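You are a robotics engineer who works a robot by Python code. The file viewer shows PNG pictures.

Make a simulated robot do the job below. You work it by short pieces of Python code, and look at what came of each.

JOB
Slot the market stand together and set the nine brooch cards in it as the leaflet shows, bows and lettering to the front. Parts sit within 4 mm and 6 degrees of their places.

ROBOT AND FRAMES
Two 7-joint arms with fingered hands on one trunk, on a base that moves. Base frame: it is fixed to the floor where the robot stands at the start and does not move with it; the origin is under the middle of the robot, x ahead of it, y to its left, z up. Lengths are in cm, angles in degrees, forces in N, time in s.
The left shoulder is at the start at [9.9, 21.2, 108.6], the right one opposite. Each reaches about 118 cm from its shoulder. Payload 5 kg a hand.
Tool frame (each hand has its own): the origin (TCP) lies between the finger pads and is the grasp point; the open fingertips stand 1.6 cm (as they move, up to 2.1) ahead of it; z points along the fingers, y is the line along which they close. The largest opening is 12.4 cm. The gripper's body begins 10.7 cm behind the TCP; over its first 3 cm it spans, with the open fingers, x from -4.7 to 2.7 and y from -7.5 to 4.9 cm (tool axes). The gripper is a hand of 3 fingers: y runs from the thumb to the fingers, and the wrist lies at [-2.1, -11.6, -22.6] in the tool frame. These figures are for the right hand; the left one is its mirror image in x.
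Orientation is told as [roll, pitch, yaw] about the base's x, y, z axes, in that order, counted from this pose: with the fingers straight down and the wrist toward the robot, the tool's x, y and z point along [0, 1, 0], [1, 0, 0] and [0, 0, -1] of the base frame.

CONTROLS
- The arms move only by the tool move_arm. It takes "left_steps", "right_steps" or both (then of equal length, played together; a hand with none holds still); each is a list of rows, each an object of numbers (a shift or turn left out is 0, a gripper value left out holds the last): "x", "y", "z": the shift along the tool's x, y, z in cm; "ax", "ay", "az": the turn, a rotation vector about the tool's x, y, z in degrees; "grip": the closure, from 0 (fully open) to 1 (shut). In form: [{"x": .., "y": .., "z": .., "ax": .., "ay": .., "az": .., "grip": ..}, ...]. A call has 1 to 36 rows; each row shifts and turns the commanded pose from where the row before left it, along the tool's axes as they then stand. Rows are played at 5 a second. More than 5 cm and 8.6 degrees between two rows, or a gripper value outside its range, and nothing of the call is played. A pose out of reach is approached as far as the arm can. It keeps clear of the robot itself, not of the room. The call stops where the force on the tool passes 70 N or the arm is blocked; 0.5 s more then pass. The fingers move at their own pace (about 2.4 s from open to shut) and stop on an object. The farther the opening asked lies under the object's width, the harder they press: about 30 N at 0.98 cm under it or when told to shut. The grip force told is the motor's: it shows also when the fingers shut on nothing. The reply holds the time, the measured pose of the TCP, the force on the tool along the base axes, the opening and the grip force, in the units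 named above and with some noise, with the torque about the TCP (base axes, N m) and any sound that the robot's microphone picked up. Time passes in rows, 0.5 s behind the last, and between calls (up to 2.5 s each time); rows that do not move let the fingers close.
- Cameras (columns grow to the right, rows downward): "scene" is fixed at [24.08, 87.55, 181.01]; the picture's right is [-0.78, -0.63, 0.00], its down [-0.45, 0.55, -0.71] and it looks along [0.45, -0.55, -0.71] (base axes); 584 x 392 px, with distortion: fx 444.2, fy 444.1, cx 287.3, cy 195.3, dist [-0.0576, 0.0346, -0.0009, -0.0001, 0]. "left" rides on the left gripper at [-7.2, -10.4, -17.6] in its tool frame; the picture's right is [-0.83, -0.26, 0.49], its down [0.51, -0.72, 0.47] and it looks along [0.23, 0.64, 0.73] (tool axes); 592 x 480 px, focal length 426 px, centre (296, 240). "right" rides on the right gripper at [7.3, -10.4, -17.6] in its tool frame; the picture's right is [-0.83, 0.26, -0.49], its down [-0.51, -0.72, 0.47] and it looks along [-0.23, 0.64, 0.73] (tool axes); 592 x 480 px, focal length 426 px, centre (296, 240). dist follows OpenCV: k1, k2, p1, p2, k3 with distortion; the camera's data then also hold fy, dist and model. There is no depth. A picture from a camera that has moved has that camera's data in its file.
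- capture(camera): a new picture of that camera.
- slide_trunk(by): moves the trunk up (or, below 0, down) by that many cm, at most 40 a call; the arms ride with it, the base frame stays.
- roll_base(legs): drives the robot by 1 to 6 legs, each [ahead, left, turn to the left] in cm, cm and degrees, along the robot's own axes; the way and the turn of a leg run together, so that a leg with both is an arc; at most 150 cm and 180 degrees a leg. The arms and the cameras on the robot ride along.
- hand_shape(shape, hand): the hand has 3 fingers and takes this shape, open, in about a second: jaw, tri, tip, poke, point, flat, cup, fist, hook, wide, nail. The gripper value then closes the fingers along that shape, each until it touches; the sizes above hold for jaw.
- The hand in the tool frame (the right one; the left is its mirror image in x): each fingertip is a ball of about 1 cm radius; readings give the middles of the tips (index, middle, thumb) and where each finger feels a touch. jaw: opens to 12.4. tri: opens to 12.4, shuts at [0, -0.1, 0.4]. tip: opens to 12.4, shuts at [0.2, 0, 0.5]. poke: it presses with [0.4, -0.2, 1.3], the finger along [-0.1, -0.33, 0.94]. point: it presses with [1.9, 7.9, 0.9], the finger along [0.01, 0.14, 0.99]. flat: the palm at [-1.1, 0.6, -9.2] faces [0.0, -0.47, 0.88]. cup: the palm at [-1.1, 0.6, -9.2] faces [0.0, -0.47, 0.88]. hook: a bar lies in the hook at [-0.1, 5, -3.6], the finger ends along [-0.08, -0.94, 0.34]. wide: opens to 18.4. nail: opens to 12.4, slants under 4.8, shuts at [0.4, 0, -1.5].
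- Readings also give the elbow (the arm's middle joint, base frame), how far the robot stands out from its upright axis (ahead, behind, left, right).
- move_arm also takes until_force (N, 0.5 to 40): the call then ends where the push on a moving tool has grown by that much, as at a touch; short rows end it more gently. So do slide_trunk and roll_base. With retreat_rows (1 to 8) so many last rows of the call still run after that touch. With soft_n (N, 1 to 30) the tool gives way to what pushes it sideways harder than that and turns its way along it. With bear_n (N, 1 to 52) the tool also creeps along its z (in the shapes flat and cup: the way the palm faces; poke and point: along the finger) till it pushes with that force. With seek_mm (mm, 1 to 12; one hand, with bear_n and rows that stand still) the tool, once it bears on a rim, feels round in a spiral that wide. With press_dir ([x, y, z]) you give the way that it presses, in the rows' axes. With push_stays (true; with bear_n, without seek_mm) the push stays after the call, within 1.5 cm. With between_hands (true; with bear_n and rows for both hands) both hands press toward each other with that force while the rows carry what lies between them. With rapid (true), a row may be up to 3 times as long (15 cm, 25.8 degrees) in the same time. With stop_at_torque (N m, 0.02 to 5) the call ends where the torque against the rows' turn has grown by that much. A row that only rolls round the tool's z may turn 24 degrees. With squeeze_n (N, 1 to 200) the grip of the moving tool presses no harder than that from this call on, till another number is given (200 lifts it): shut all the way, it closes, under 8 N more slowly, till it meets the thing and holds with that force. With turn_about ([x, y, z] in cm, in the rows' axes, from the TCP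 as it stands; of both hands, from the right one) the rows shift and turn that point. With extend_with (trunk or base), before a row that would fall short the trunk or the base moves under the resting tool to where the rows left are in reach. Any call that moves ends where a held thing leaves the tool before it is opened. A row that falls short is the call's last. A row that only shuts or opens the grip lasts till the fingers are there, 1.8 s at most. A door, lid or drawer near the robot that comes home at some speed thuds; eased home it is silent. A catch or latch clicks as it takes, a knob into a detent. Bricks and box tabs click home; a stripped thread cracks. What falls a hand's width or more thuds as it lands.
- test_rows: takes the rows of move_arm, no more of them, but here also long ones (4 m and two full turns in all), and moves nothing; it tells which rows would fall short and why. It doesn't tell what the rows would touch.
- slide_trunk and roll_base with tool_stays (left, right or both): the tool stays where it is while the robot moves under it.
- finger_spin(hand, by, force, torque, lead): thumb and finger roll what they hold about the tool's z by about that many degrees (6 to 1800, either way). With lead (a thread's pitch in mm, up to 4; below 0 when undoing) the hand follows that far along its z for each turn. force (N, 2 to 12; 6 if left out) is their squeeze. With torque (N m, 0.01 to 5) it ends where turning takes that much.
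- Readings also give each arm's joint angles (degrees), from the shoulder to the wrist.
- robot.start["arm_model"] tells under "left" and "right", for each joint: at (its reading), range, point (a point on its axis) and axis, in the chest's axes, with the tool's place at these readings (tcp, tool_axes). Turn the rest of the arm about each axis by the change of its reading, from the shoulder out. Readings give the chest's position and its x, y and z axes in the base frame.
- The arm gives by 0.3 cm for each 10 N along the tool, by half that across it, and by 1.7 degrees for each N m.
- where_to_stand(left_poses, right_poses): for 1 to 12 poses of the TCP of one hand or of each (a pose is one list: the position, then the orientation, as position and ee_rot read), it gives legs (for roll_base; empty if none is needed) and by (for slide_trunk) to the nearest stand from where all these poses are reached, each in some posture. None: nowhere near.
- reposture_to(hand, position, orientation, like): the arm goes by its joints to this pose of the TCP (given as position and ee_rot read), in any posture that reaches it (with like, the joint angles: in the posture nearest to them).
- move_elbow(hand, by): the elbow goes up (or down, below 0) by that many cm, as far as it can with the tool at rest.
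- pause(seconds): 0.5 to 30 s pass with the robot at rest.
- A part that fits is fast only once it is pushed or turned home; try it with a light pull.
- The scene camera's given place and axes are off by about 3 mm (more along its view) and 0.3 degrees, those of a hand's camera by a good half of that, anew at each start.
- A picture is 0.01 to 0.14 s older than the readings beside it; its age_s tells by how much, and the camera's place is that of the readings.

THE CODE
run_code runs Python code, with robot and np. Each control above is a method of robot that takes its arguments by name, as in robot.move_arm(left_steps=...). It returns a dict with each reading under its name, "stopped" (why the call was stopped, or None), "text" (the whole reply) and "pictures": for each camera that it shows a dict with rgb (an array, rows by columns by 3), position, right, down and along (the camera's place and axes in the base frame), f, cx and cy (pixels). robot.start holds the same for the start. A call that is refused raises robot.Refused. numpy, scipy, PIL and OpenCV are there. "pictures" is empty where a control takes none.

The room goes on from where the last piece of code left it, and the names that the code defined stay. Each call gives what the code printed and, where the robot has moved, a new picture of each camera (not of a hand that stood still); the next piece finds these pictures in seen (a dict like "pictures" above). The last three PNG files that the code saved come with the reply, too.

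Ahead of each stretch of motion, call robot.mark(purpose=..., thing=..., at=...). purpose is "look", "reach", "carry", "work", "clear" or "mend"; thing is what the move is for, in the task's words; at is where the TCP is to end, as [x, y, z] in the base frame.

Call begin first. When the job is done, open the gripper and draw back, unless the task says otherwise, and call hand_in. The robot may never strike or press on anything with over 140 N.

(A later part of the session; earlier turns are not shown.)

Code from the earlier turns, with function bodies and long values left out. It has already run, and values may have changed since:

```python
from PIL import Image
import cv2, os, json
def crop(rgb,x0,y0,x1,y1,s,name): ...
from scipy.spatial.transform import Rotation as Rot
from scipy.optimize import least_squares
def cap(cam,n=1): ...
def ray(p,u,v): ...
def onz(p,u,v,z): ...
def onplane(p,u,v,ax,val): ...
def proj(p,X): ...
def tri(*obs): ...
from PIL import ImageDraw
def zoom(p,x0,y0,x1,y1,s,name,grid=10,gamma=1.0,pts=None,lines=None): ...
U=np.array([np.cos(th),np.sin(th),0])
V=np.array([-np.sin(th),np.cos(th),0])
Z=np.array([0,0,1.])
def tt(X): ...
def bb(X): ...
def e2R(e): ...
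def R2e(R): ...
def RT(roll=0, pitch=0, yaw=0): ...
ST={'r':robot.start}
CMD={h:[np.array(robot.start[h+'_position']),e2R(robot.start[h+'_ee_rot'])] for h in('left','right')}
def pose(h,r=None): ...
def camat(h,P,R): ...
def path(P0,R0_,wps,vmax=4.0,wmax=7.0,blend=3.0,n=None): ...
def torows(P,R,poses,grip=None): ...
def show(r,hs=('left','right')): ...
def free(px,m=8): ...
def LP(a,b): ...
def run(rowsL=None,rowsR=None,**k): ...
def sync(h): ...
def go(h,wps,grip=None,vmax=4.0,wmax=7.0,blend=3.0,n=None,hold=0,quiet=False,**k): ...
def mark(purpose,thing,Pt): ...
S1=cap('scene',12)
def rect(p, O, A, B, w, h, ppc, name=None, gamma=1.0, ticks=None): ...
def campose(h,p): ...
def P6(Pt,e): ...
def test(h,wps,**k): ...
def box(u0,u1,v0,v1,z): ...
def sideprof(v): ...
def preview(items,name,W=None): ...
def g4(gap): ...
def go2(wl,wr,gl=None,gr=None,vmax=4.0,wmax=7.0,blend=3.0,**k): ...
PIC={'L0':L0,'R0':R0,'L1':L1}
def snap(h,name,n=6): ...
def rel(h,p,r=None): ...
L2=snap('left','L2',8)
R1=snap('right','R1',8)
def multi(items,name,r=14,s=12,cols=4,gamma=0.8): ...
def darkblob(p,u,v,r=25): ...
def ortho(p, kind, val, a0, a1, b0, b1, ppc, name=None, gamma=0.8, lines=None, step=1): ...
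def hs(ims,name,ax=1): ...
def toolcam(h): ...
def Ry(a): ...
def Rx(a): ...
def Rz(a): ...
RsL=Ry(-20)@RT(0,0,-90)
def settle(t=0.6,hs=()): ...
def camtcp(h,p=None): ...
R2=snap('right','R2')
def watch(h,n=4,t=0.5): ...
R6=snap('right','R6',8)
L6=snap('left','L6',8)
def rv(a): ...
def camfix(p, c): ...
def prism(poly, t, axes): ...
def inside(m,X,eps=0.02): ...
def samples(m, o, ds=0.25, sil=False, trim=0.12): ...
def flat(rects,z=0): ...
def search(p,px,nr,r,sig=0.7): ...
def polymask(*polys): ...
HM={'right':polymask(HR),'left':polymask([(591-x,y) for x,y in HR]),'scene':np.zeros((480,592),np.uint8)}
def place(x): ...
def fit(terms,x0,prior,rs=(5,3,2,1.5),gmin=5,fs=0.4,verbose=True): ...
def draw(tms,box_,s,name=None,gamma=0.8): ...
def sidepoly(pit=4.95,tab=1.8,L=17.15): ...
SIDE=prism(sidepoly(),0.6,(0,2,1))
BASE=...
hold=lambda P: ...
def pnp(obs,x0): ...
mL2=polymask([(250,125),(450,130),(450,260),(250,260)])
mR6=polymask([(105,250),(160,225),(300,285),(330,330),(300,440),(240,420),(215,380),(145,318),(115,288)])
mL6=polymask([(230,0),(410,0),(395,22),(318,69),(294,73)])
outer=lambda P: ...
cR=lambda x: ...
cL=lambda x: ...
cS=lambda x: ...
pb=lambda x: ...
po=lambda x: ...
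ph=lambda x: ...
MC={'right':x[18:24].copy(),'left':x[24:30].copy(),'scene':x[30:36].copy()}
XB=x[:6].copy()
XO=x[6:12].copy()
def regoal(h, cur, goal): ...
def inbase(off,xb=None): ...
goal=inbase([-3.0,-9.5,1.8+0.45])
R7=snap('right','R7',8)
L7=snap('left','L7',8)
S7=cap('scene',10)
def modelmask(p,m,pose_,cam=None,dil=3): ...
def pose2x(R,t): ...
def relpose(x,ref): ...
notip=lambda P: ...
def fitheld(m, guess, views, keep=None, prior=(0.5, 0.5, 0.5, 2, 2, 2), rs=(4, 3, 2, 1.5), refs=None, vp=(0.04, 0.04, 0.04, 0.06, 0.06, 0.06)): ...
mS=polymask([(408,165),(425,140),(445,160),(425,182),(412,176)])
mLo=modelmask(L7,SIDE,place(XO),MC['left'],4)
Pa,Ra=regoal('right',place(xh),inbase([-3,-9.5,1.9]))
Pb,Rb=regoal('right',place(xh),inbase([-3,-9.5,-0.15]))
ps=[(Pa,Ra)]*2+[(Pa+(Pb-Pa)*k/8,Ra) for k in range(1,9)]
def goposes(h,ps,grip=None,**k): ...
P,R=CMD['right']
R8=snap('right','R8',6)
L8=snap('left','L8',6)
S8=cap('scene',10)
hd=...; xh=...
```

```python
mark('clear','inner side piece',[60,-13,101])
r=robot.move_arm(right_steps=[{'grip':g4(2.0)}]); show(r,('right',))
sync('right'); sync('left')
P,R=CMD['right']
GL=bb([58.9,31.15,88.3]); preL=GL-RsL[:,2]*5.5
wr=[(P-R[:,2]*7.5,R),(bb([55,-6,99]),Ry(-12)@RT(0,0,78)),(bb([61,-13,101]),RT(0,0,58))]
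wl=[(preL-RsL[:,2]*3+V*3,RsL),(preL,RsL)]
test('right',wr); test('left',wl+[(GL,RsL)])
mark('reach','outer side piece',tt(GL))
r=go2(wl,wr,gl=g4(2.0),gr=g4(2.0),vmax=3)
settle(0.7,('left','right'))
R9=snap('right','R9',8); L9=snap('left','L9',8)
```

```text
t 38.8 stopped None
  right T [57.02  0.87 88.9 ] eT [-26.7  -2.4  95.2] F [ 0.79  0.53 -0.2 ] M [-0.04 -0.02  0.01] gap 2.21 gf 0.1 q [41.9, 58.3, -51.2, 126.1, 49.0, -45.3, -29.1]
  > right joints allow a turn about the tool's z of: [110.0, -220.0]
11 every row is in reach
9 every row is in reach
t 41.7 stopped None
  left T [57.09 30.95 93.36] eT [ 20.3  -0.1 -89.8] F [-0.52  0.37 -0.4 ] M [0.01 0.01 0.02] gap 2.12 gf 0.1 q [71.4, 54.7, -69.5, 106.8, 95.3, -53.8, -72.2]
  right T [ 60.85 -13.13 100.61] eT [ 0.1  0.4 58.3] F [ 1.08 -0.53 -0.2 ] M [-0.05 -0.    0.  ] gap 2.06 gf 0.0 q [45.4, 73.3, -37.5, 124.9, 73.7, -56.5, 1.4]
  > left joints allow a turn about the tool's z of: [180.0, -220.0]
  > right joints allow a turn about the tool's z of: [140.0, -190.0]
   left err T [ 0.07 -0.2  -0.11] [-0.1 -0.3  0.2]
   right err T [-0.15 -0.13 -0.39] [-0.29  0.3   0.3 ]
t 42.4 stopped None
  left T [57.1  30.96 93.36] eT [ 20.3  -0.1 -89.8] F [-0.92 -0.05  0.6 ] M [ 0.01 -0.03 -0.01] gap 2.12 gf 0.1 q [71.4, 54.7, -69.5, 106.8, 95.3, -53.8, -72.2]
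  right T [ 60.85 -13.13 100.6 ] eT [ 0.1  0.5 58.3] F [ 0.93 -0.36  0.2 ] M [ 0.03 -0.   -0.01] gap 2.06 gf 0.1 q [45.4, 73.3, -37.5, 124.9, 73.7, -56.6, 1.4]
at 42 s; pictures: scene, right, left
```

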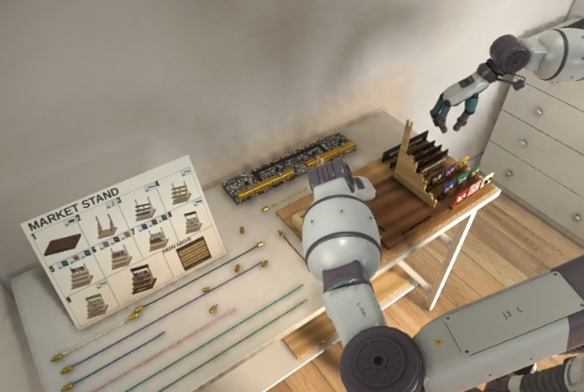

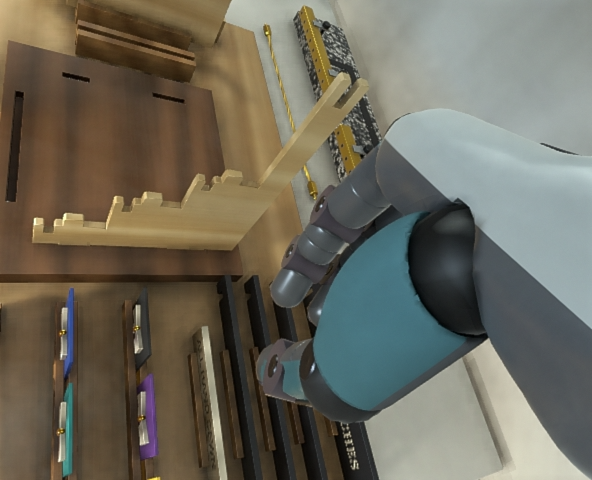

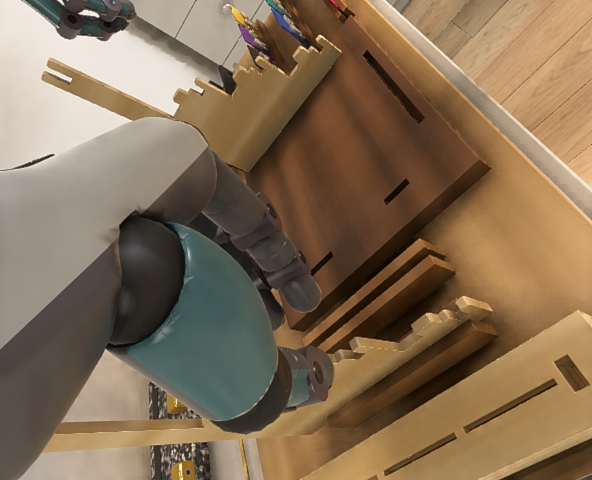

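```python
S9=cap('scene',10); S9['hand']='scene'
up=lambda P:P[:,2]>0.1
seatR=inbase([-3,-9.5,0])
views=[R1,L2,R2,R6,R9,L9,L6]
def cv_(i): return lambda x:(x[18:24] if views[i]['hand']=='right' else x[24:30])+x[36+6*i:42+6*i]
mm=lambda p,ps:modelmask(p,SIDE,ps,MC[p['hand']],3)
terms=[dict(p=R1,m=BASE,pose=pb,cam=cv_(0)),dict(p=L2,m=BASE,pose=pb,cam=cv_(1),mask=mL2),dict(p=R2,m=BASE,pose=pb,cam=cv_(2)),dict(p=R6,m=BASE,pose=pb,cam=cv_(3),mask=mR6),
  dict(p=R9,m=BASE,pose=pb,cam=cv_(4),mask=mm(R9,seatR)),dict(p=L9,m=BASE,pose=pb,cam=cv_(5),mask=mm(L9,seatR)),
  dict(p=S1,m=BASE,pose=pb,cam=cS,mask=polymask([(330,180),(358,205),(372,235),(330,240)])),
  dict(p=L6,m=SIDE,pose=po,cam=cv_(6),keep=outer),dict(p=L6,m=BASE,pose=pb,cam=cv_(6),mask=mL6|mLo),dict(p=R6,m=SIDE,pose=po,cam=cv_(3),keep=outer),dict(p=L9,m=SIDE,pose=po,cam=cv_(5),keep=outer),
  dict(p=R9,m=SIDE,pose=ph,cam=cv_(4),keep=up),dict(p=L9,m=SIDE,pose=ph,cam=cv_(5),keep=up),dict(p=S9,m=SIDE,pose=ph,cam=cS,keep=up,sil=True)]
x0=np.r_[XB,XO,xh,MC['right'],MC['left'],MC['scene'],[0]*6*len(views)]
def fitp(terms,x0,xprior,prior,**k):
    # same as fit, but with the prior centred on xprior
    class A(np.ndarray):
        def copy(s): return np.array(xprior,float)
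    return fit2(terms,x0,prior,xprior,**k)
import inspect
def fit(terms,x0,prior,rs=(5,3,2,1.5),gmin=5,fs=0.4,verbose=True,xp=None):
    x=np.array(x0,float); xp=x.copy() if xp is None else np.array(xp,float); prior=np.array(prior,float)
    def W(tm,x):
        R,t=tm['pose'](x); c=camfix(tm['p'],tm['cam'](x)) if tm.get('cam') else tm['p']; return R,t,c
    for r in rs:
        obs=[]
        for tm in terms:
            R,t,c=W(tm,x); P,D=samples(tm['m'],R.T@(tt(c['position'])-t),sil=tm.get('sil',False),ds=tm.get('ds',0.25))
            if tm.get('keep'): k=tm['keep'](P); P,D=P[k],D[k]
            if len(P)==0: obs.append((np.zeros((0,3)),np.zeros((0,2)),np.zeros((0,2)),np.zeros(0))); continue
            px=proj(c,bb(P@R.T+t)); d=proj(c,bb((P+0.05*D)@R.T+t))-px; ln=np.linalg.norm(d,axis=1); d/=ln[:,None]; nr=np.stack([d[:,1],-d[:,0]],1)
            H,Wd=tm['p']['rgb'].shape[:2]; ok=(px[:,0]>3)&(px[:,0]<Wd-4)&(px[:,1]>3)&(px[:,1]<H-4)&((bb(P@R.T+t)-c['position'])@c['along']>3)
            q=np.clip(px,0,[591,479]).astype(int); ok&=tm['p'].get('hm',HM[tm['p']['hand']])[q[:,1],q[:,0]]==0
            if tm.get('mask') is not None: ok&=tm['mask'][q[:,1],q[:,0]]==0
            P,px,nr=P[ok],px[ok],nr[ok]
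            if len(P)==0: obs.append((P,px,nr,np.zeros(0))); continue
            s,g=search(tm['p'],px,nr,r*tm.get('rs',1)); ok=g>tm.get('gmin',gmin)
            obs.append((P[ok],(px+s[:,None]*nr)[ok],nr[ok],np.clip(g[ok]/20,0.3,1)**.5*tm.get('w',1)))
        def res(x,split=False):
            out=[]
            for tm,(P,q,nr,w) in zip(terms,obs):
                if len(P)==0: out.append(np.zeros(0)); continue
                R,t,c=W(tm,x); e=((proj(c,bb(P@R.T+t))-q)*nr).sum(1); s_=max(fs,r/4)
                out.append(e if split else w*np.sign(e)*s_*np.sqrt(np.log1p((e/s_)**2))/0.8)
            return out if split else np.concatenate(out+[(x-xp)/prior])
        sol=least_squares(res,x,xtol=1e-5,ftol=1e-5); x=sol.x
    es=res(x,True); sd=np.sqrt(np.diag(np.linalg.inv(sol.jac.T@sol.jac)))
    if verbose: print('n',[len(e) for e in es],'med|e|',[round(float(np.median(np.abs(e))),2) if len(e) else None for e in es])
    for tm,o in zip(terms,obs): tm['obs']=o[1]; tm['fin']=W(tm,x)
    return x,sd
xp=x0.copy(); xp[18:]=0
x,sd=fit(terms,x0,[1,1,1,.03,.03,1, 1,1,1,3,.3,1]+[1,1,1,3,3,3]+[.1,.1,.1,.15,.15,.15]*2+[.3]*6+[.04,.04,.04,.05,.05,.05]*len(views),rs=(3,2,1.5),xp=xp)
print(x.reshape(-1,6)); print(relpose(x[12:18],inbase([-3,-9.5,0],x[:6])))
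hs([draw([terms[11],terms[4]],(0,60,380,290),2.5),draw([terms[10],terms[12],terms[5]],(30,0,520,460),2)],'a.png')
```

```text
n [351, 391, 93, 386, 374, 287, 435, 277, 458, 353, 253, 324, 388, 296] med|e| [0.21, 0.16, 0.18, 0.18, 0.25, 0.32, 0.23, 0.39, 0.2, 0.48, 0.29, 0.53, 0.46, 0.31]
[[52.46 10.14 82.8  -0.07 -0.04  0.14]
 [51.51 31.11 82.52 -2.26  0.25 -0.22]
 [49.57  0.57 82.69 -1.46 -0.4   0.07]
 [ 0.    0.14  0.05  0.09 -0.16  0.01]
 [ 0.01 -0.1  -0.    0.04  0.07 -0.11]
 [ 0.07 -0.13  0.74 -0.16  0.06 -0.27]
 [ 0.    0.03 -0.04 -0.02 -0.01  0.02]
 [ 0.02  0.01  0.02 -0.02  0.02  0.02]
 [ 0.02  0.01 -0.02  0.01  0.   -0.02]
 [ 0.05  0.03  0.02 -0.04  0.06  0.03]
 [-0.07 -0.05  0.05  0.06 -0.07 -0.03]
 [-0.02 -0.02 -0.07  0.02 -0.06 -0.08]
 [ 0.01 -0.    0.05 -0.    0.04  0.05]]
(array([ 0.09, -0.06, -0.12]), array([-1.39, -0.36, -0.07]))
at 42 s; pictures: a.png
```

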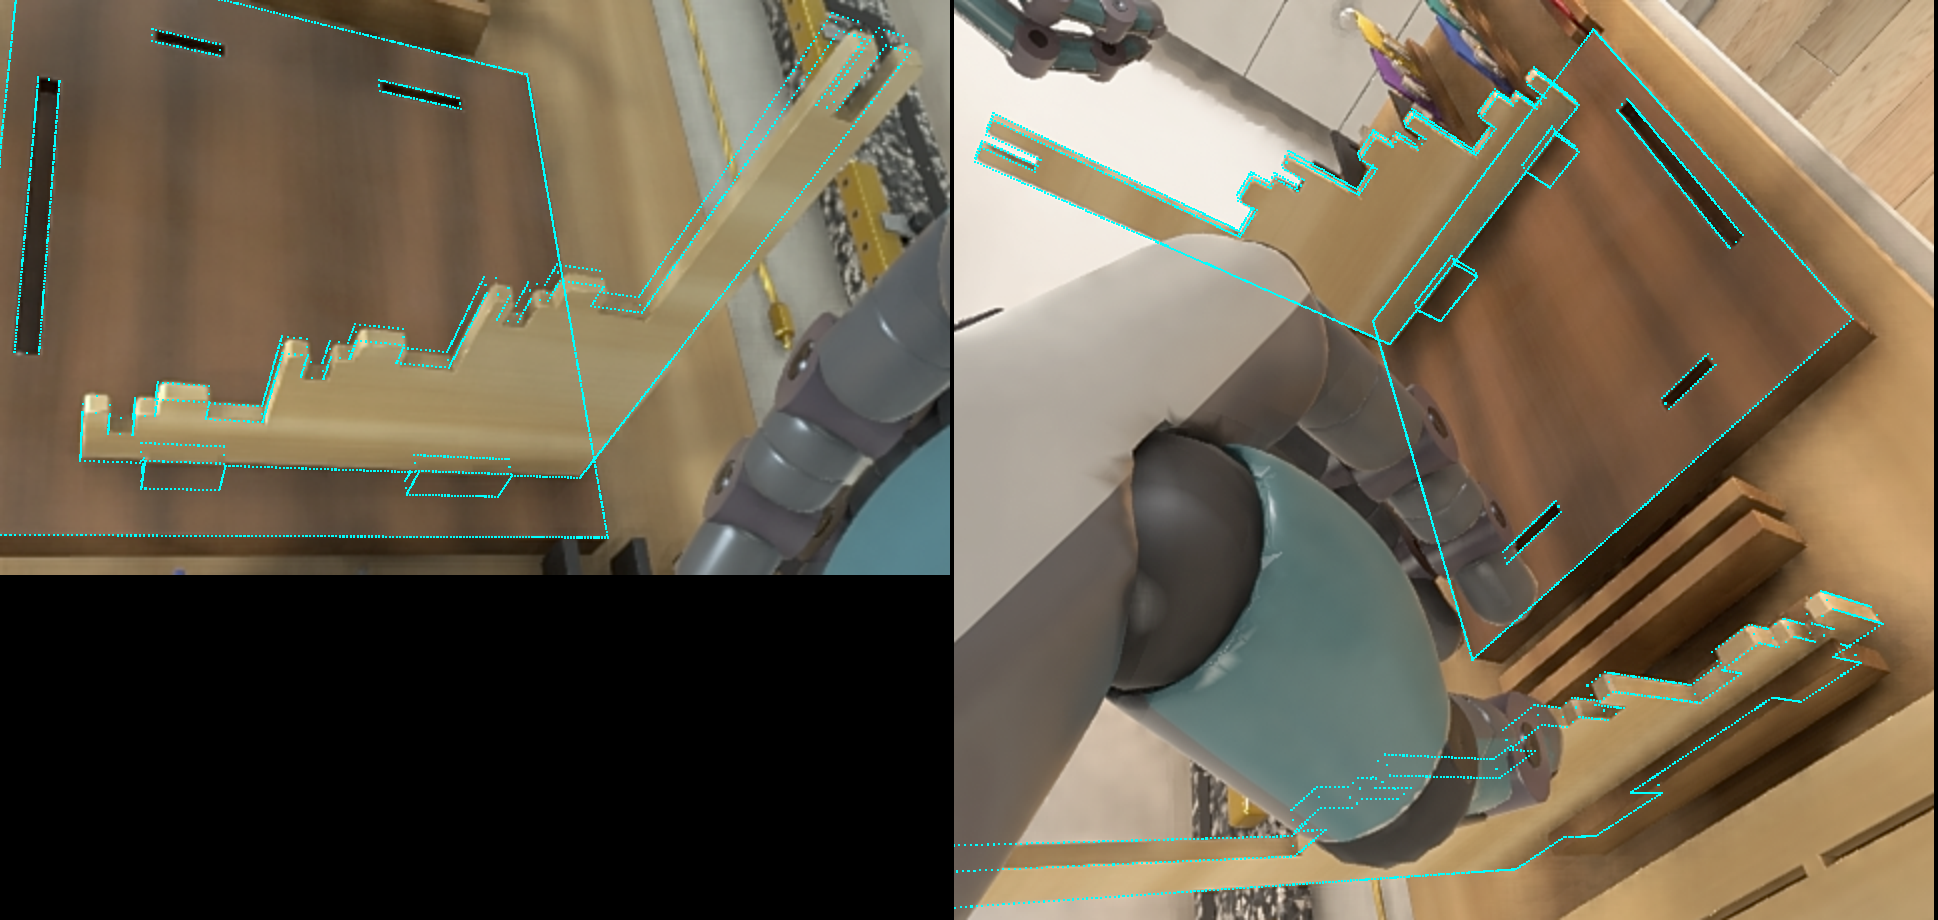

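```python
x0=x.copy(); x0[12:18]=pose2x(*inbase([-2.92,-9.5,0.0],x[:6])); x0[36:]=0; xp=x0.copy(); xp[18:]=0
x,sd=fit(terms,x0,[1,1,1,.03,.03,1, 1,1,1,3,.3,1]+[1,1,1,3,3,3]+[.1,.1,.1,.15,.15,.15]*2+[.3]*6+[.04,.04,.04,.05,.05,.05]*len(views),rs=(3,2,1.5),xp=xp)
print(x.reshape(-1,6)); print(relpose(x[12:18],inbase([-3,-9.5,0],x[:6])))
R_,t_,c_=terms[11]['fin']
prof=np.array(sidepoly())
def partview(tm,face,a0,a1,b0,b1,ppc,gamma=0.8):
    R_,t_,c_=tm['fin']; ia,ib,it=tm['m']['axes']; I=np.eye(3)
    O=t_+R_@(I[ia]*a0+I[ib]*b1+I[it]*face*tm['m']['t']/2)
    im=Image.fromarray(rect(c_,bb(O),bb(R_@I[ia]),-bb(R_@I[ib]),a1-a0,b1-b0,ppc,gamma=gamma)); d=ImageDraw.Draw(im)
    q=[((a-a0)*ppc,(b1-b)*ppc) for a,b in tm['m']['poly']]; d.line(q+q[:1],fill=(0,255,255)); return np.array(im)
hs([partview(terms[11],-1,-1,18,-1,23.5,42),partview(terms[12],1,-1,18,-1,23.5,42)],'a.png')
```

```text
n [351, 391, 93, 384, 374, 287, 432, 277, 458, 353, 254, 459, 384, 298] med|e| [0.21, 0.17, 0.19, 0.17, 0.25, 0.32, 0.24, 0.38, 0.2, 0.48, 0.27, 0.39, 0.6, 0.26]
[[52.47 10.13 82.8  -0.08 -0.06  0.15]
 [51.52 31.1  82.51 -2.28  0.25 -0.21]
 [49.55  0.53 82.89  0.1   0.42  0.48]
 [-0.01  0.16  0.06  0.11 -0.14 -0.  ]
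 [ 0.01 -0.09  0.01  0.04  0.07 -0.13]
 [ 0.06 -0.21  0.49 -0.17  0.05 -0.21]
 [ 0.01  0.03 -0.04 -0.02 -0.01  0.02]
 [ 0.02  0.01  0.02 -0.02  0.02  0.02]
 [ 0.01  0.01 -0.02  0.01  0.   -0.02]
 [ 0.05  0.03  0.02 -0.05  0.06  0.03]
 [-0.07 -0.05  0.05  0.07 -0.06 -0.03]
 [-0.03 -0.02 -0.07  0.02 -0.05 -0.09]
 [ 0.01 -0.    0.05 -0.    0.04  0.05]]
(array([ 0.06, -0.09,  0.08]), array([0.18, 0.48, 0.33]))
at 42 s; pictures: a.png
```

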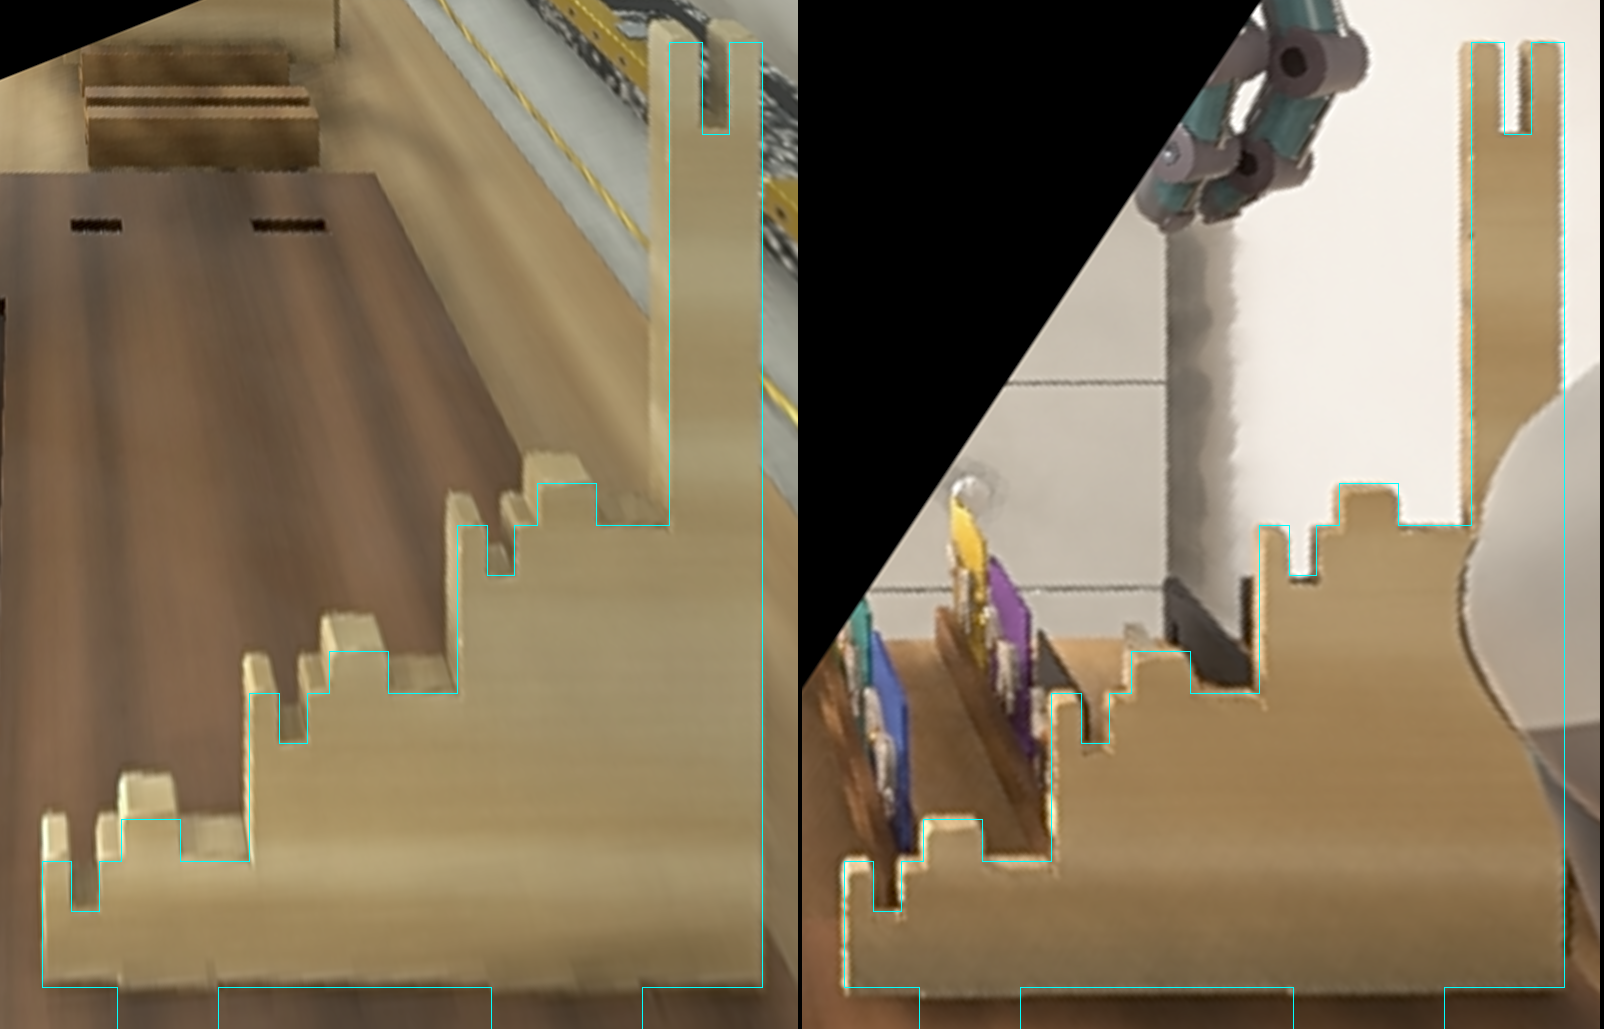

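```python
MC={'right':x[18:24].copy(),'left':x[24:30].copy(),'scene':x[30:36].copy()}; XB=x[:6].copy(); XO=x[6:12].copy(); XS1=x[12:18].copy()
for n in('R1','R2','R3','R6','R7','R8','R9','L2','L9'):
    p=PIC[n]; P,R=campose(p['hand'],p); print(n,tt(P-p['tcp'][0]),tt(np.degrees(Rot.from_matrix(R@p['tcp'][1].T).as_rotvec())))
sync('left')
GL=bb([58.9,31.15,88.3])
r=go('left',[(GL,RsL)],vmax=1.5,until_force=5)
if not r['stopped']:
    r=robot.move_arm(left_steps=[{'grip':1.0}],squeeze_n=14); show(r,('left',))
    watch('left',2); show(ST['r'],('left',))
```

```text
R1 [0.05 0.07 0.13] [-0.04  0.19 -0.01]
R2 [0.09 0.03 0.14] [0.09 0.12 0.08]
R3 [-0.03  0.04  0.07] [ 0.05  0.09 -0.04]
R6 [-0.04  0.06  0.18] [-0.01  0.13  0.07]
R7 [0.04 0.02 0.24] [-0.09  0.04  0.02]
R8 [ 0.04 -0.1   0.21] [-0.02  0.05 -0.03]
R9 [ 0.14 -0.1   0.07] [-0.09  0.04 -0.17]
L2 [-0.11  0.01 -0.05] [ 0.11 -0.09  0.02]
L9 [ 0.1   0.13 -0.07] [ 0.3   0.09 -0.1 ]
t 45.0 stopped None
  left T [58.78 31.14 88.26] eT [ 19.9  -0.  -90.3] F [0.51 0.04 0.  ] M [-0.03 -0.01  0.04] gap 2.12 gf 0.2 q [68.7, 51.5, -69.9, 101.1, 94.8, -52.6, -76.7]
  > left joints allow a turn about the tool's z of: [180.0, -230.0]
   err T [-0.12 -0.01 -0.04] [ 0.   0.1 -0.3]
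t 46.3 stopped None
  left T [58.75 31.11 88.26] eT [ 19.9  -0.  -90.3] F [-0.09 -1.17  0.1 ] M [-0.04  0.06 -0.01] gap 0.13 gf 13.7 q [68.6, 51.5, -69.9, 101.2, 94.8, -52.6, -76.7]
  > left_touch: [[-0.72, 0.17, 0.47], [1.59, 0.2, 0.41], [0.02, -0.33, 0.35]]
  > left joints allow a turn about the tool's z of: [180.0, -230.0]
46.8 [[-0.88, 0.91, 0.46], [1.58, 0.95, 0.4], [-0.05, -1.2, 0.25]] 0.11 13.8 [[-0.8, 0.19, 0.63], [1.6, 0.09, 0.47], [0.0, -0.36, 0.29]]
47.3 [[-0.88, 0.91, 0.46], [1.58, 0.95, 0.4], [-0.05, -1.2, 0.25]] 0.11 14.1 [[-0.84, 0.16, 0.57], [1.7, 0.04, 0.49], [-0.01, -0.47, 0.31]]
t 47.3 stopped None
  left T [58.75 31.11 88.29] eT [ 19.9  -0.  -90.3] F [-0.62 -2.25 -0.3 ] M [-0.05  0.09  0.03] gap 0.11 gf 14.1 q [68.7, 51.5, -69.9, 101.1, 94.9, -52.6, -76.7]
  > left_touch: [[-0.84, 0.16, 0.57], [1.7, 0.04, 0.49], [-0.01, -0.47, 0.31]]
at 47 s; pictures: scene, left
```

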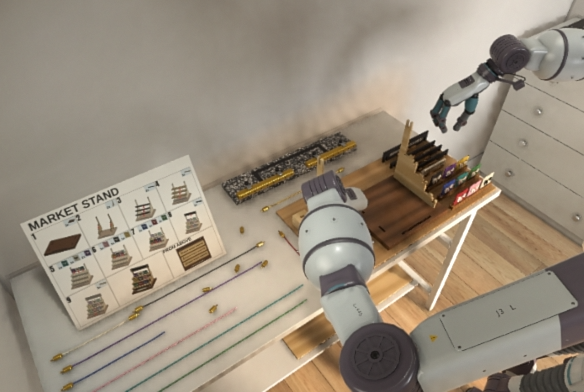

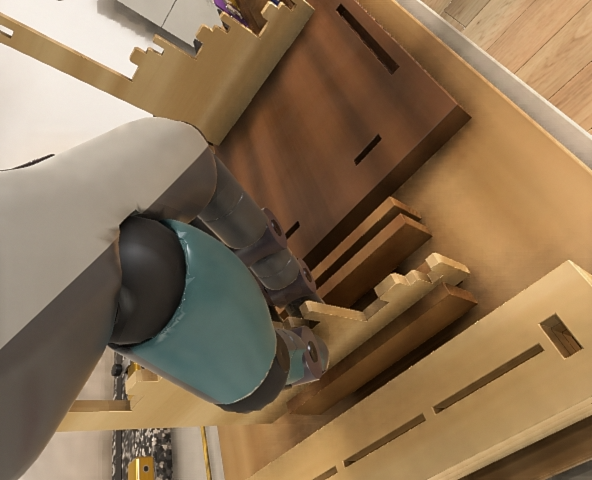

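```python
sync('left'); P0,R0_=CMD['left']; cur=place(XO)
d=bb([-1.95,-11.6,2.9])
mark('carry','outer side piece',tt(P0+d)-[0,0,2.6])
r=go('left',[(P0+Z*2.4,R0_)],vmax=1.0,until_force=8,quiet=False)
if not r['stopped']:
    r=go('left',[(P0+Z*4.0-V*1.5,R0_),(P0+d+Z*1.0+V*3,R0_),(P0+d,R0_)],vmax=2.2,blend=1.5)
    settle(0.7,('left',)); print(ST['r']['left_fingertips'])
    L10=snap('left','L10',8); R10=snap('right','R10',8); S10=cap('scene',10); S10['hand']='scene'
    zoom(L10,0,200,532,480,3,'a.png',grid=20,gamma=0.8)
    zoom(R10,20,0,260,140,6,'b.png',grid=20,gamma=0.8)
```

```text
t 48.9 stopped None
  left T [58.76 31.17 90.78] eT [ 19.9  -0.  -90.3] F [ 0.12 -0.07 -0.9 ] M [-0.02  0.03 -0.03] gap 0.12 gf 13.7 q [70.5, 52.3, -70.0, 102.6, 95.5, -53.6, -75.2]
  > left_touch: [[-0.84, 0.26, 0.52], [1.57, 0.04, 0.38], [0.03, -0.39, 0.26]]
  > left joints allow a turn about the tool's z of: [180.0, -220.0]
   err T [0.02 0.06 0.09] [-0.  0. -0.]
t 50.9 stopped None
  left T [56.99 19.6  91.32] eT [ 19.9   0.1 -90.3] F [-0.44 -0.64 -0.5 ] M [-0.03  0.04 -0.01] gap 0.23 gf 13.9 q [71.2, 46.1, -73.5, 110.4, 82.5, -51.5, -57.6]
  > left_touch: [[-0.73, 0.22, 0.54], [1.62, 0.22, 0.37], [-0.01, -0.47, 0.41]]
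  > left joints allow a turn about the tool's z of: [200.0, -210.0]
   err T [0.19 0.08 0.13] [ 0.1 -0.   0. ]
t 51.6 stopped None
  left T [57.   19.61 91.3 ] eT [ 19.9  -0.  -90.3] F [ 0.7   0.09 -0.6 ] M [0.01 0.04 0.01] gap 0.23 gf 14.4 q [71.1, 46.1, -73.5, 110.4, 82.5, -51.4, -57.7]
  > left_touch: [[-0.82, 0.22, 0.54], [1.62, 0.22, 0.41], [0.03, -0.38, 0.4]]
[[-0.89, 0.82, 0.48], [1.51, 0.97, 0.53], [-0.05, -1.2, 0.25]]
at 52 s; pictures: scene, left, a.png, b.png
```

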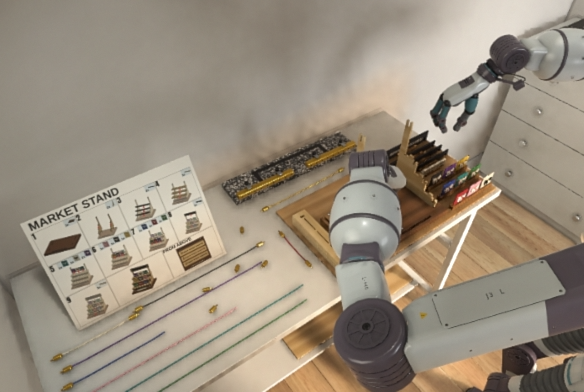

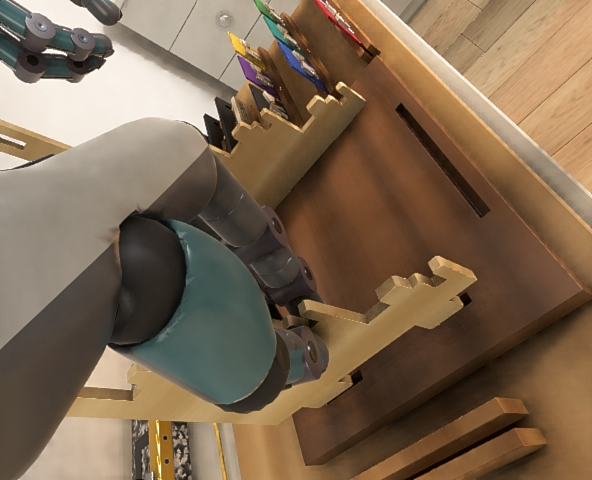

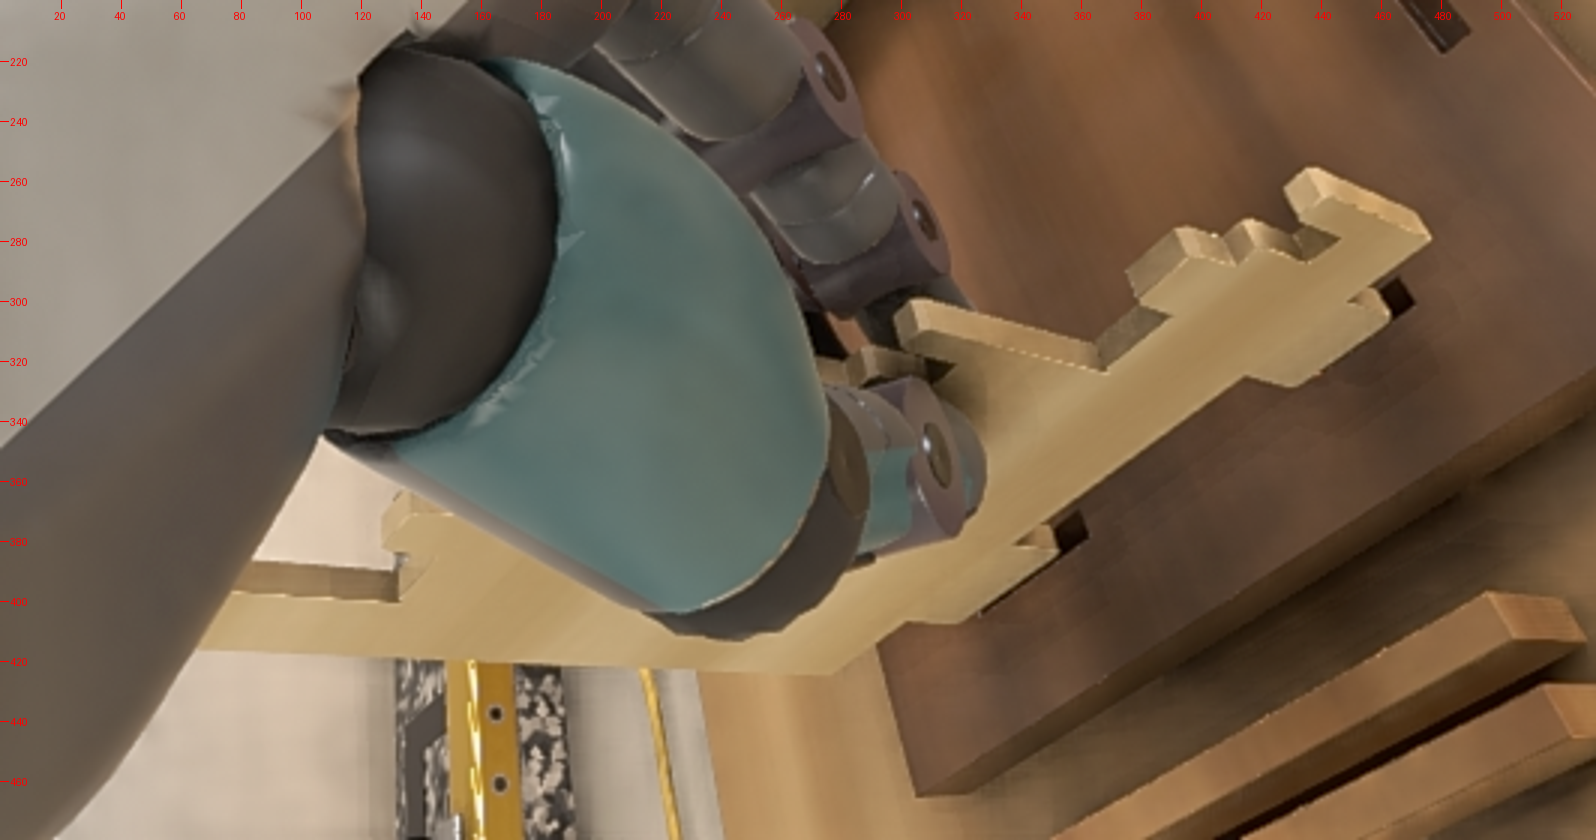

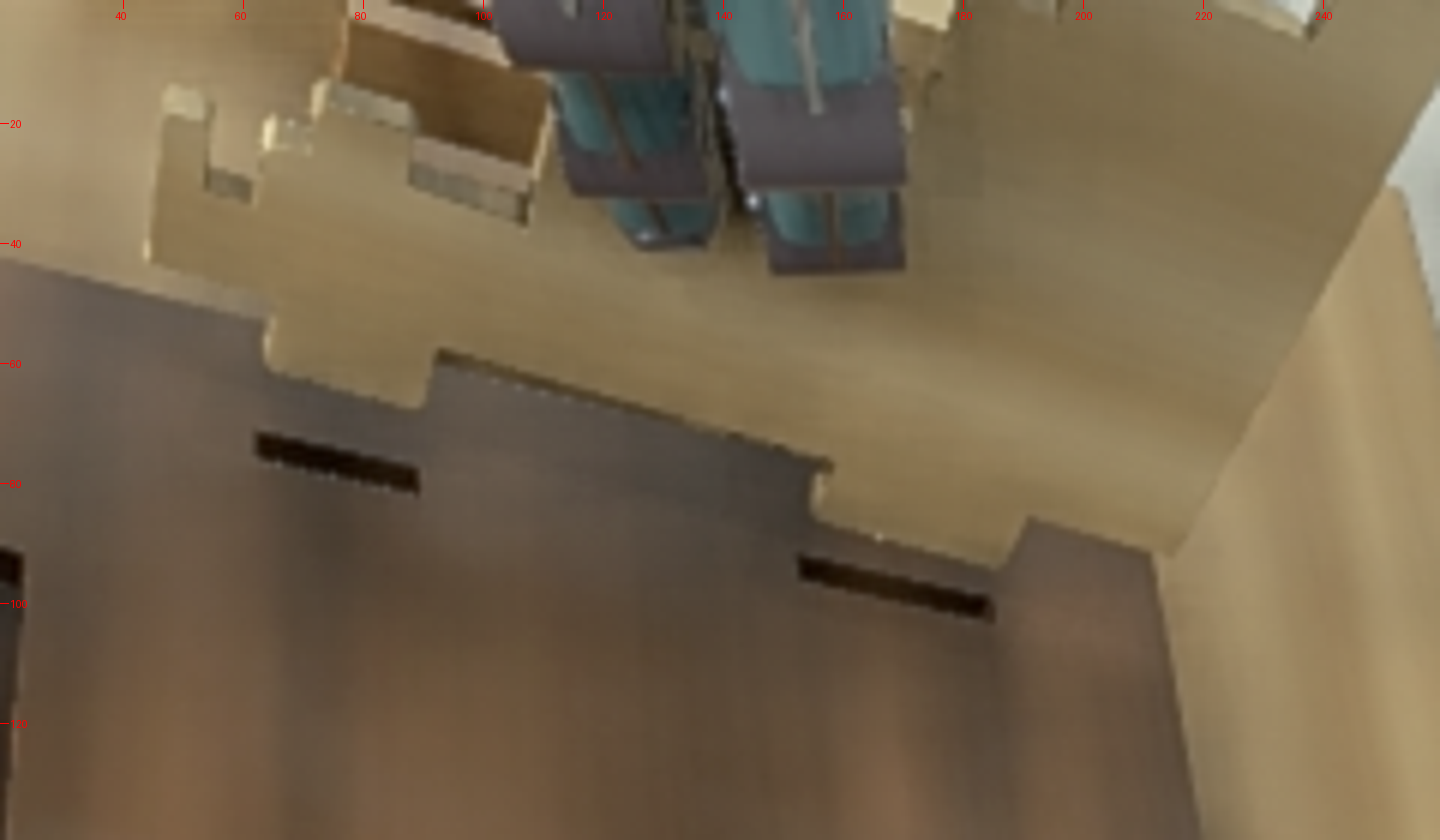

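```python
xs=pnp([(L10,(0,.3,0),(476.5,279)),(L10,(17.15,.3,0),(276,424.5)),(L10,(4.95,.3,3),(369,323.5)),(L10,(14.95,.3,11),(132,400)),(L10,(4.2,.3,0),(414,325)),(L10,(14.3,.3,0),(300,406.5)),
        (R10,(17.15,-.3,0),(214.5,92)),(R10,(4.2,-.3,0),(92.5,58)),(R10,(14.3,-.3,0),(191,85.5)),(R10,(0,-.3,0),(45,43))],[49.6,19.8,85.5,0,0,0])
refs=[(BASE,place(XB),None),(SIDE,place(XS1),up)]
xh,hd=fitheld(SIDE,place(xs),[dict(p=L10),dict(p=R10,mask=polymask([(100,0),(175,0),(173,48),(110,42)]))],keep=notip,refs=refs,rs=(3,2,1.5))
print('rel to seat',relpose(xh,inbase([-2.95,9.5,0])))
hs([draw(hd[0],(260,230,500,470),4),draw(hd[1],(30,0,230,120),4.5)],'a.png')
```

```text
pnp [49.76 20.23 85.61  2.05  1.37 -1.29] 2.0724842373818433
n [255, 179, 304, 199, 444, 301] med|e| [0.23, 0.81, 0.23, 0.28, 0.37, 0.29]
pose [49.59 20.24 85.69  2.18  1.88 -1.27] sd [0.01 0.01 0.02 0.08 0.09 0.06] cams [ 0.03  0.02 -0.11 -0.01 -0.    0.06 -0.06 -0.05  0.07  0.06 -0.08 -0.02]
rel to seat (array([0.1 , 0.61, 2.9 ]), array([ 2.26,  1.93, -1.42]))
at 52 s; pictures: a.png
```

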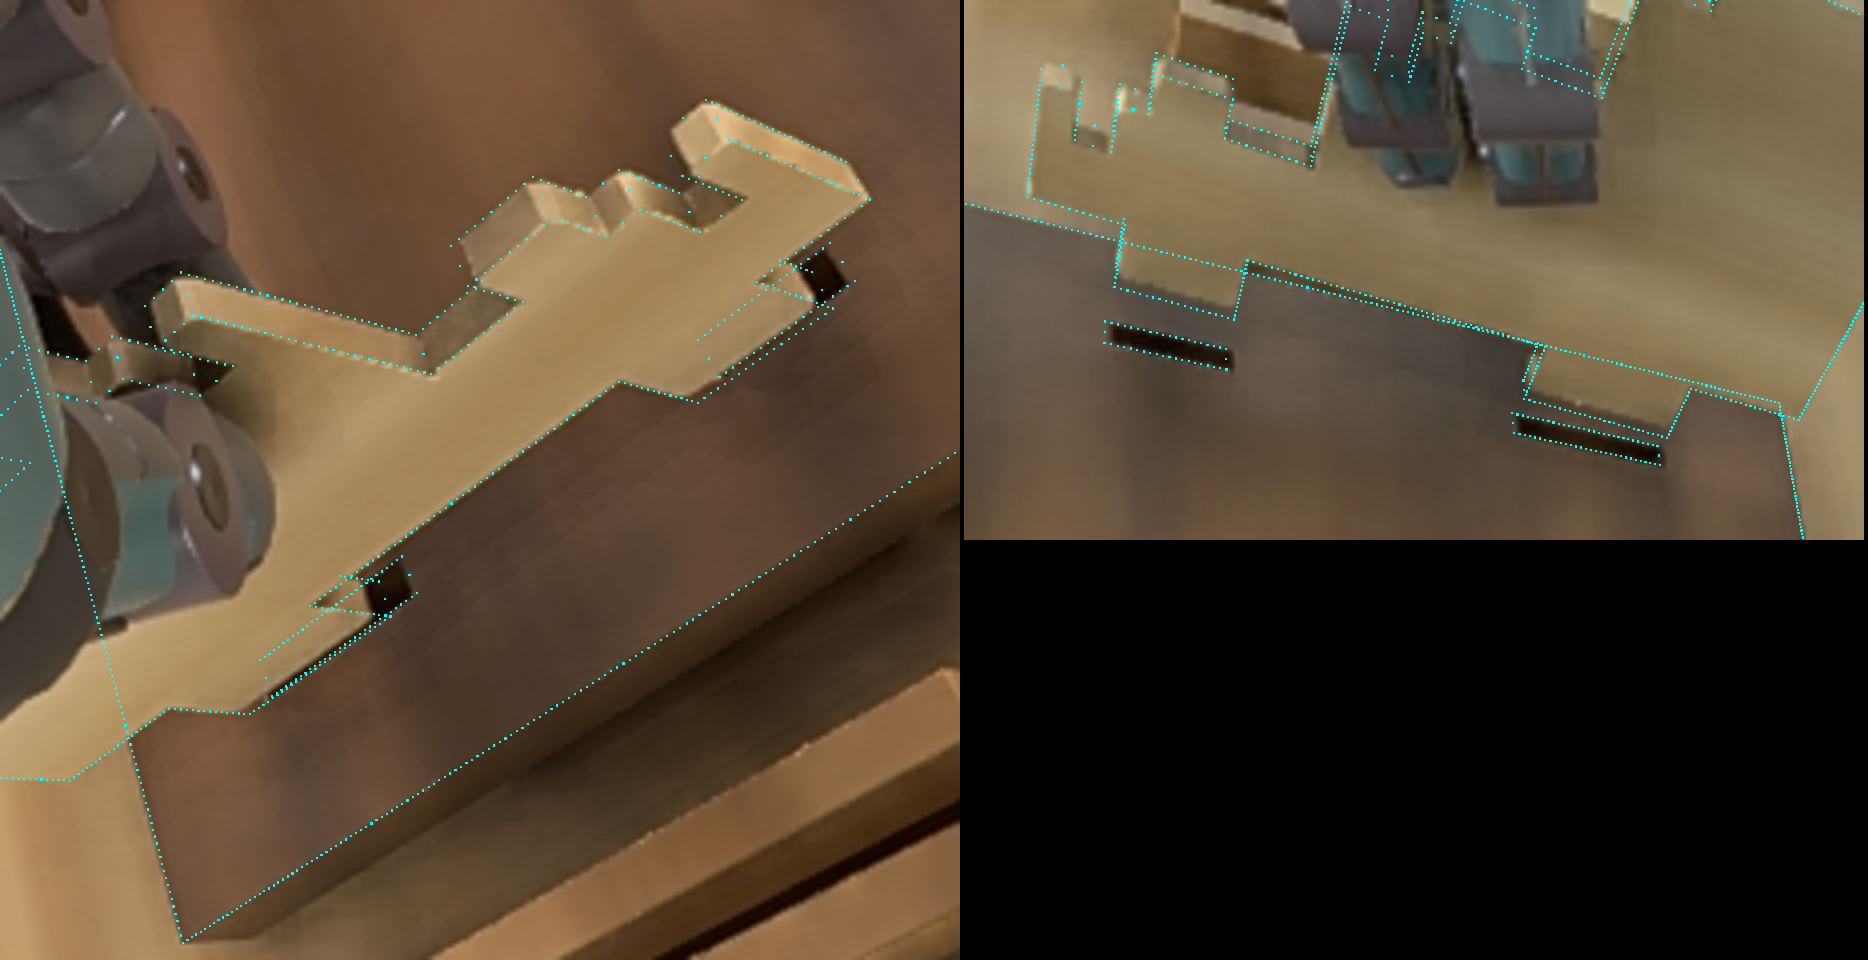

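```python
def fit(terms,x0,prior,rs=(5,3,2,1.5),gmin=5,fs=0.4,verbose=True,xp=None):
    x=np.array(x0,float); xp=x.copy() if xp is None else np.array(xp,float); prior=np.array(prior,float)
    def W(tm,x):
        R,t=tm['pose'](x); c=camfix(tm['p'],tm['cam'](x)) if tm.get('cam') else tm['p']; return R,t,c
    df=lambda tm,P,x: tm['deform'](P,x) if tm.get('deform') else P
    for r in rs:
        obs=[]
        for tm in terms:
            R,t,c=W(tm,x); P,D=samples(tm['m'],R.T@(tt(c['position'])-t),sil=tm.get('sil',False),ds=tm.get('ds',0.25))
            if tm.get('keep'): k=tm['keep'](P); P,D=P[k],D[k]
            if len(P)==0: obs.append((np.zeros((0,3)),np.zeros((0,2)),np.zeros((0,2)),np.zeros(0))); continue
            Q=df(tm,P,x)
            px=proj(c,bb(Q@R.T+t)); d=proj(c,bb((Q+0.05*D)@R.T+t))-px; ln=np.linalg.norm(d,axis=1); d/=ln[:,None]; nr=np.stack([d[:,1],-d[:,0]],1)
            H,Wd=tm['p']['rgb'].shape[:2]; ok=(px[:,0]>3)&(px[:,0]<Wd-4)&(px[:,1]>3)&(px[:,1]<H-4)&((bb(P@R.T+t)-c['position'])@c['along']>3)
            q=np.clip(px,0,[591,479]).astype(int); ok&=tm['p'].get('hm',HM[tm['p']['hand']])[q[:,1],q[:,0]]==0
            if tm.get('mask') is not None: ok&=tm['mask'][q[:,1],q[:,0]]==0
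            P,px,nr=P[ok],px[ok],nr[ok]
            if len(P)==0: obs.append((P,px,nr,np.zeros(0))); continue
            s,g=search(tm['p'],px,nr,r*tm.get('rs',1)); ok=g>tm.get('gmin',gmin)
            obs.append((P[ok],(px+s[:,None]*nr)[ok],nr[ok],np.clip(g[ok]/20,0.3,1)**.5*tm.get('w',1)))
        def res(x,split=False):
            out=[]
            for tm,(P,q,nr,w) in zip(terms,obs):
                if len(P)==0: out.append(np.zeros(0)); continue
                R,t,c=W(tm,x); e=((proj(c,bb(df(tm,P,x)@R.T+t))-q)*nr).sum(1); s_=max(fs,r/4)
                out.append(e if split else w*np.sign(e)*s_*np.sqrt(np.log1p((e/s_)**2))/0.8)
            return out if split else np.concatenate(out+[(x-xp)/prior])
        sol=least_squares(res,x,xtol=1e-4,ftol=1e-4); x=sol.x
    es=res(x,True); sd=np.sqrt(np.diag(np.linalg.inv(sol.jac.T@sol.jac)))
    if verbose: print('n',[len(e) for e in es],'med|e|',[round(float(np.median(np.abs(e))),2) if len(e) else None for e in es])
    for tm,o in zip(terms,obs): tm['obs']=o[1]; tm['fin']=W(tm,x)
    return x,sd
KX=np.unique(np.round(np.array(sidepoly())[:,0],3)); KZ=np.unique(np.round(np.array(sidepoly())[:,1],3)); print(KX,KZ)
def sidedims(d):
    # d: dt, dpitch, dnotch0, dnotch1, dpeg0, dpeg1, dpost0, dL, dtabs(4), dz0, drise, dnotchz, dpegz, dtop, dforkz
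    mx={0:0,14.95:d[6],15.72:(d[6]+d[7])/2+d[2]/2-d[3]/2,16.38:(d[6]+d[7])/2-d[2]/2+d[3]/2,17.15:d[7],1.8:d[8],4.2:d[9],10.7:d[10],14.3:d[11]}; mz={-1.8:0,0:0,22.5:d[16],20.3:d[17]}
    for k in range(3):
        for a,e in((0,0),(.7,d[2]),(1.36,d[3]),(1.9,d[4]),(3.3,d[5])): mx[round(k*4.95+a,3)]=e+k*d[1]
        for a,e in((3,0),(1.8,d[14]),(4,d[15])): mz[round(a+4*k,3)]=d[12]+k*d[13]+e
    return np.array([mx[k] for k in KX]),np.array([mz[k] for k in KZ])
def dside(P,x):
    d=x[-18:]; dx,dz=sidedims(d); return np.stack([P[:,0]+np.interp(P[:,0],KX,dx),P[:,1]*(1+d[0]/.6),P[:,2]+np.interp(P[:,2],KZ,dz)],1)
views=[R1,L2,R7,L7,R9,L9,L10,R10]; nv=len(views)
# x: base 0:6, rest inner 6:12, held7 12:18, seated1 18:24, held10 24:30, mounts 30:42, views, dims
def cv_(i): return lambda x:(x[30:36] if views[i]['hand']=='right' else x[36:42])+x[42+6*i:48+6*i]
def ps_(k): return lambda x:place(x[k:k+6])
x7=[49.62,0.8,85.1,0.1,0,-0.4]; xr=[51.55,26.2,82.55,0.3,0,0.2]
mF=polymask([(100,0),(175,0),(173,48),(110,42)])
bm=[None,mL2,mm(R7,place(x7)),mm(L7,place(x7))|mLo,mm(R9,seatR),mm(L9,seatR),mm(L10,seatR)|mm(L10,place(xh)),mm(R10,seatR)|mm(R10,place(xh))]
terms=[dict(p=views[i],m=BASE,pose=ps_(0),cam=cv_(i),mask=bm[i],ds=0.4) for i in range(nv)]
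for i,k,kp,mk in((0,6,hold,None),(1,6,lambda P:P[:,2]>2.5+0.3*P[:,0],None),(2,12,notip,None),(3,12,notip,None),(4,18,lambda P:P[:,2]>-0.01,None),(5,18,lambda P:P[:,2]>-0.01,None),(6,24,notip,None),(7,24,notip,mF)):
    terms.append(dict(p=views[i],m=SIDE,pose=ps_(k),cam=cv_(i),keep=kp,mask=mk,deform=dside))
x0=np.r_[XB,xr,x7,pose2x(*inbase([-2.95,-9.5,0])),xh,MC['right'],MC['left'],[0]*(6*nv+18)]; xp=x0.copy(); xp[30:]=0
import time; t0=time.time()
x,sd=fit(terms,x0,[1,1,1,.03,.03,1]+[1,1,1,3,3,3]*4+[.1,.1,.1,.15,.15,.15]*2+[.04,.04,.04,.05,.05,.05]*nv+[.15]*18,rs=(2.5,2,1.5),xp=xp)
print(time.time()-t0); print(x[:42].reshape(-1,6)); print(x[-18:].round(3).tolist())
print('seated',relpose(x[18:24],inbase([-3,-9.5,0],x[:6])));print('held',relpose(x[24:30],inbase([-3,9.5,0],x[:6])))
```

```text
[ 0.    0.7   1.36  1.8   1.9   3.3   4.2   4.95  5.65  6.31  6.85  8.25  9.9  10.6  10.7  11.26 11.8  13.2  14.3  14.95 15.72 16.38 17.15] [-1.8  0.   1.8  3.   4.   5.8  7.   8.   9.8 11.  12.  20.3 22.5]
n [226, 248, 260, 255, 240, 182, 193, 198, 400, 398, 281, 153, 379, 428, 256, 201] med|e| [0.22, 0.19, 0.22, 0.23, 0.27, 0.3, 0.22, 0.27, 0.22, 0.25, 0.2, 0.13, 0.62, 0.3, 0.18, 0.18]
5.759527921676636
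[[52.54 10.08 82.79 -0.1  -0.07  0.07]
 [51.56 26.06 82.5   0.28  0.03  0.3 ]
 [49.7   0.76 85.13 -0.08 -0.15 -0.49]
 [49.64  0.64 82.65 -0.7  -0.43 -0.14]
 [49.67 20.19 85.65  2.3   1.74 -1.25]
 [ 0.02  0.12  0.09  0.02 -0.14  0.  ]
 [-0.02 -0.07  0.07  0.06  0.04 -0.06]]
[-0.025, 0.042, -0.045, -0.012, 0.009, -0.021, 0.062, 0.021, -0.012, -0.018, -0.028, -0.027, -0.011, -0.026, -0.031, -0.01, -0.032, 0.024]
seated (array([ 0.09,  0.07, -0.16]), array([-0.6 , -0.36, -0.21]))
held (array([0.15, 0.61, 2.87]), array([ 2.41,  1.81, -1.32]))
at 52 s; pictures: none, as the robot has not moved
```

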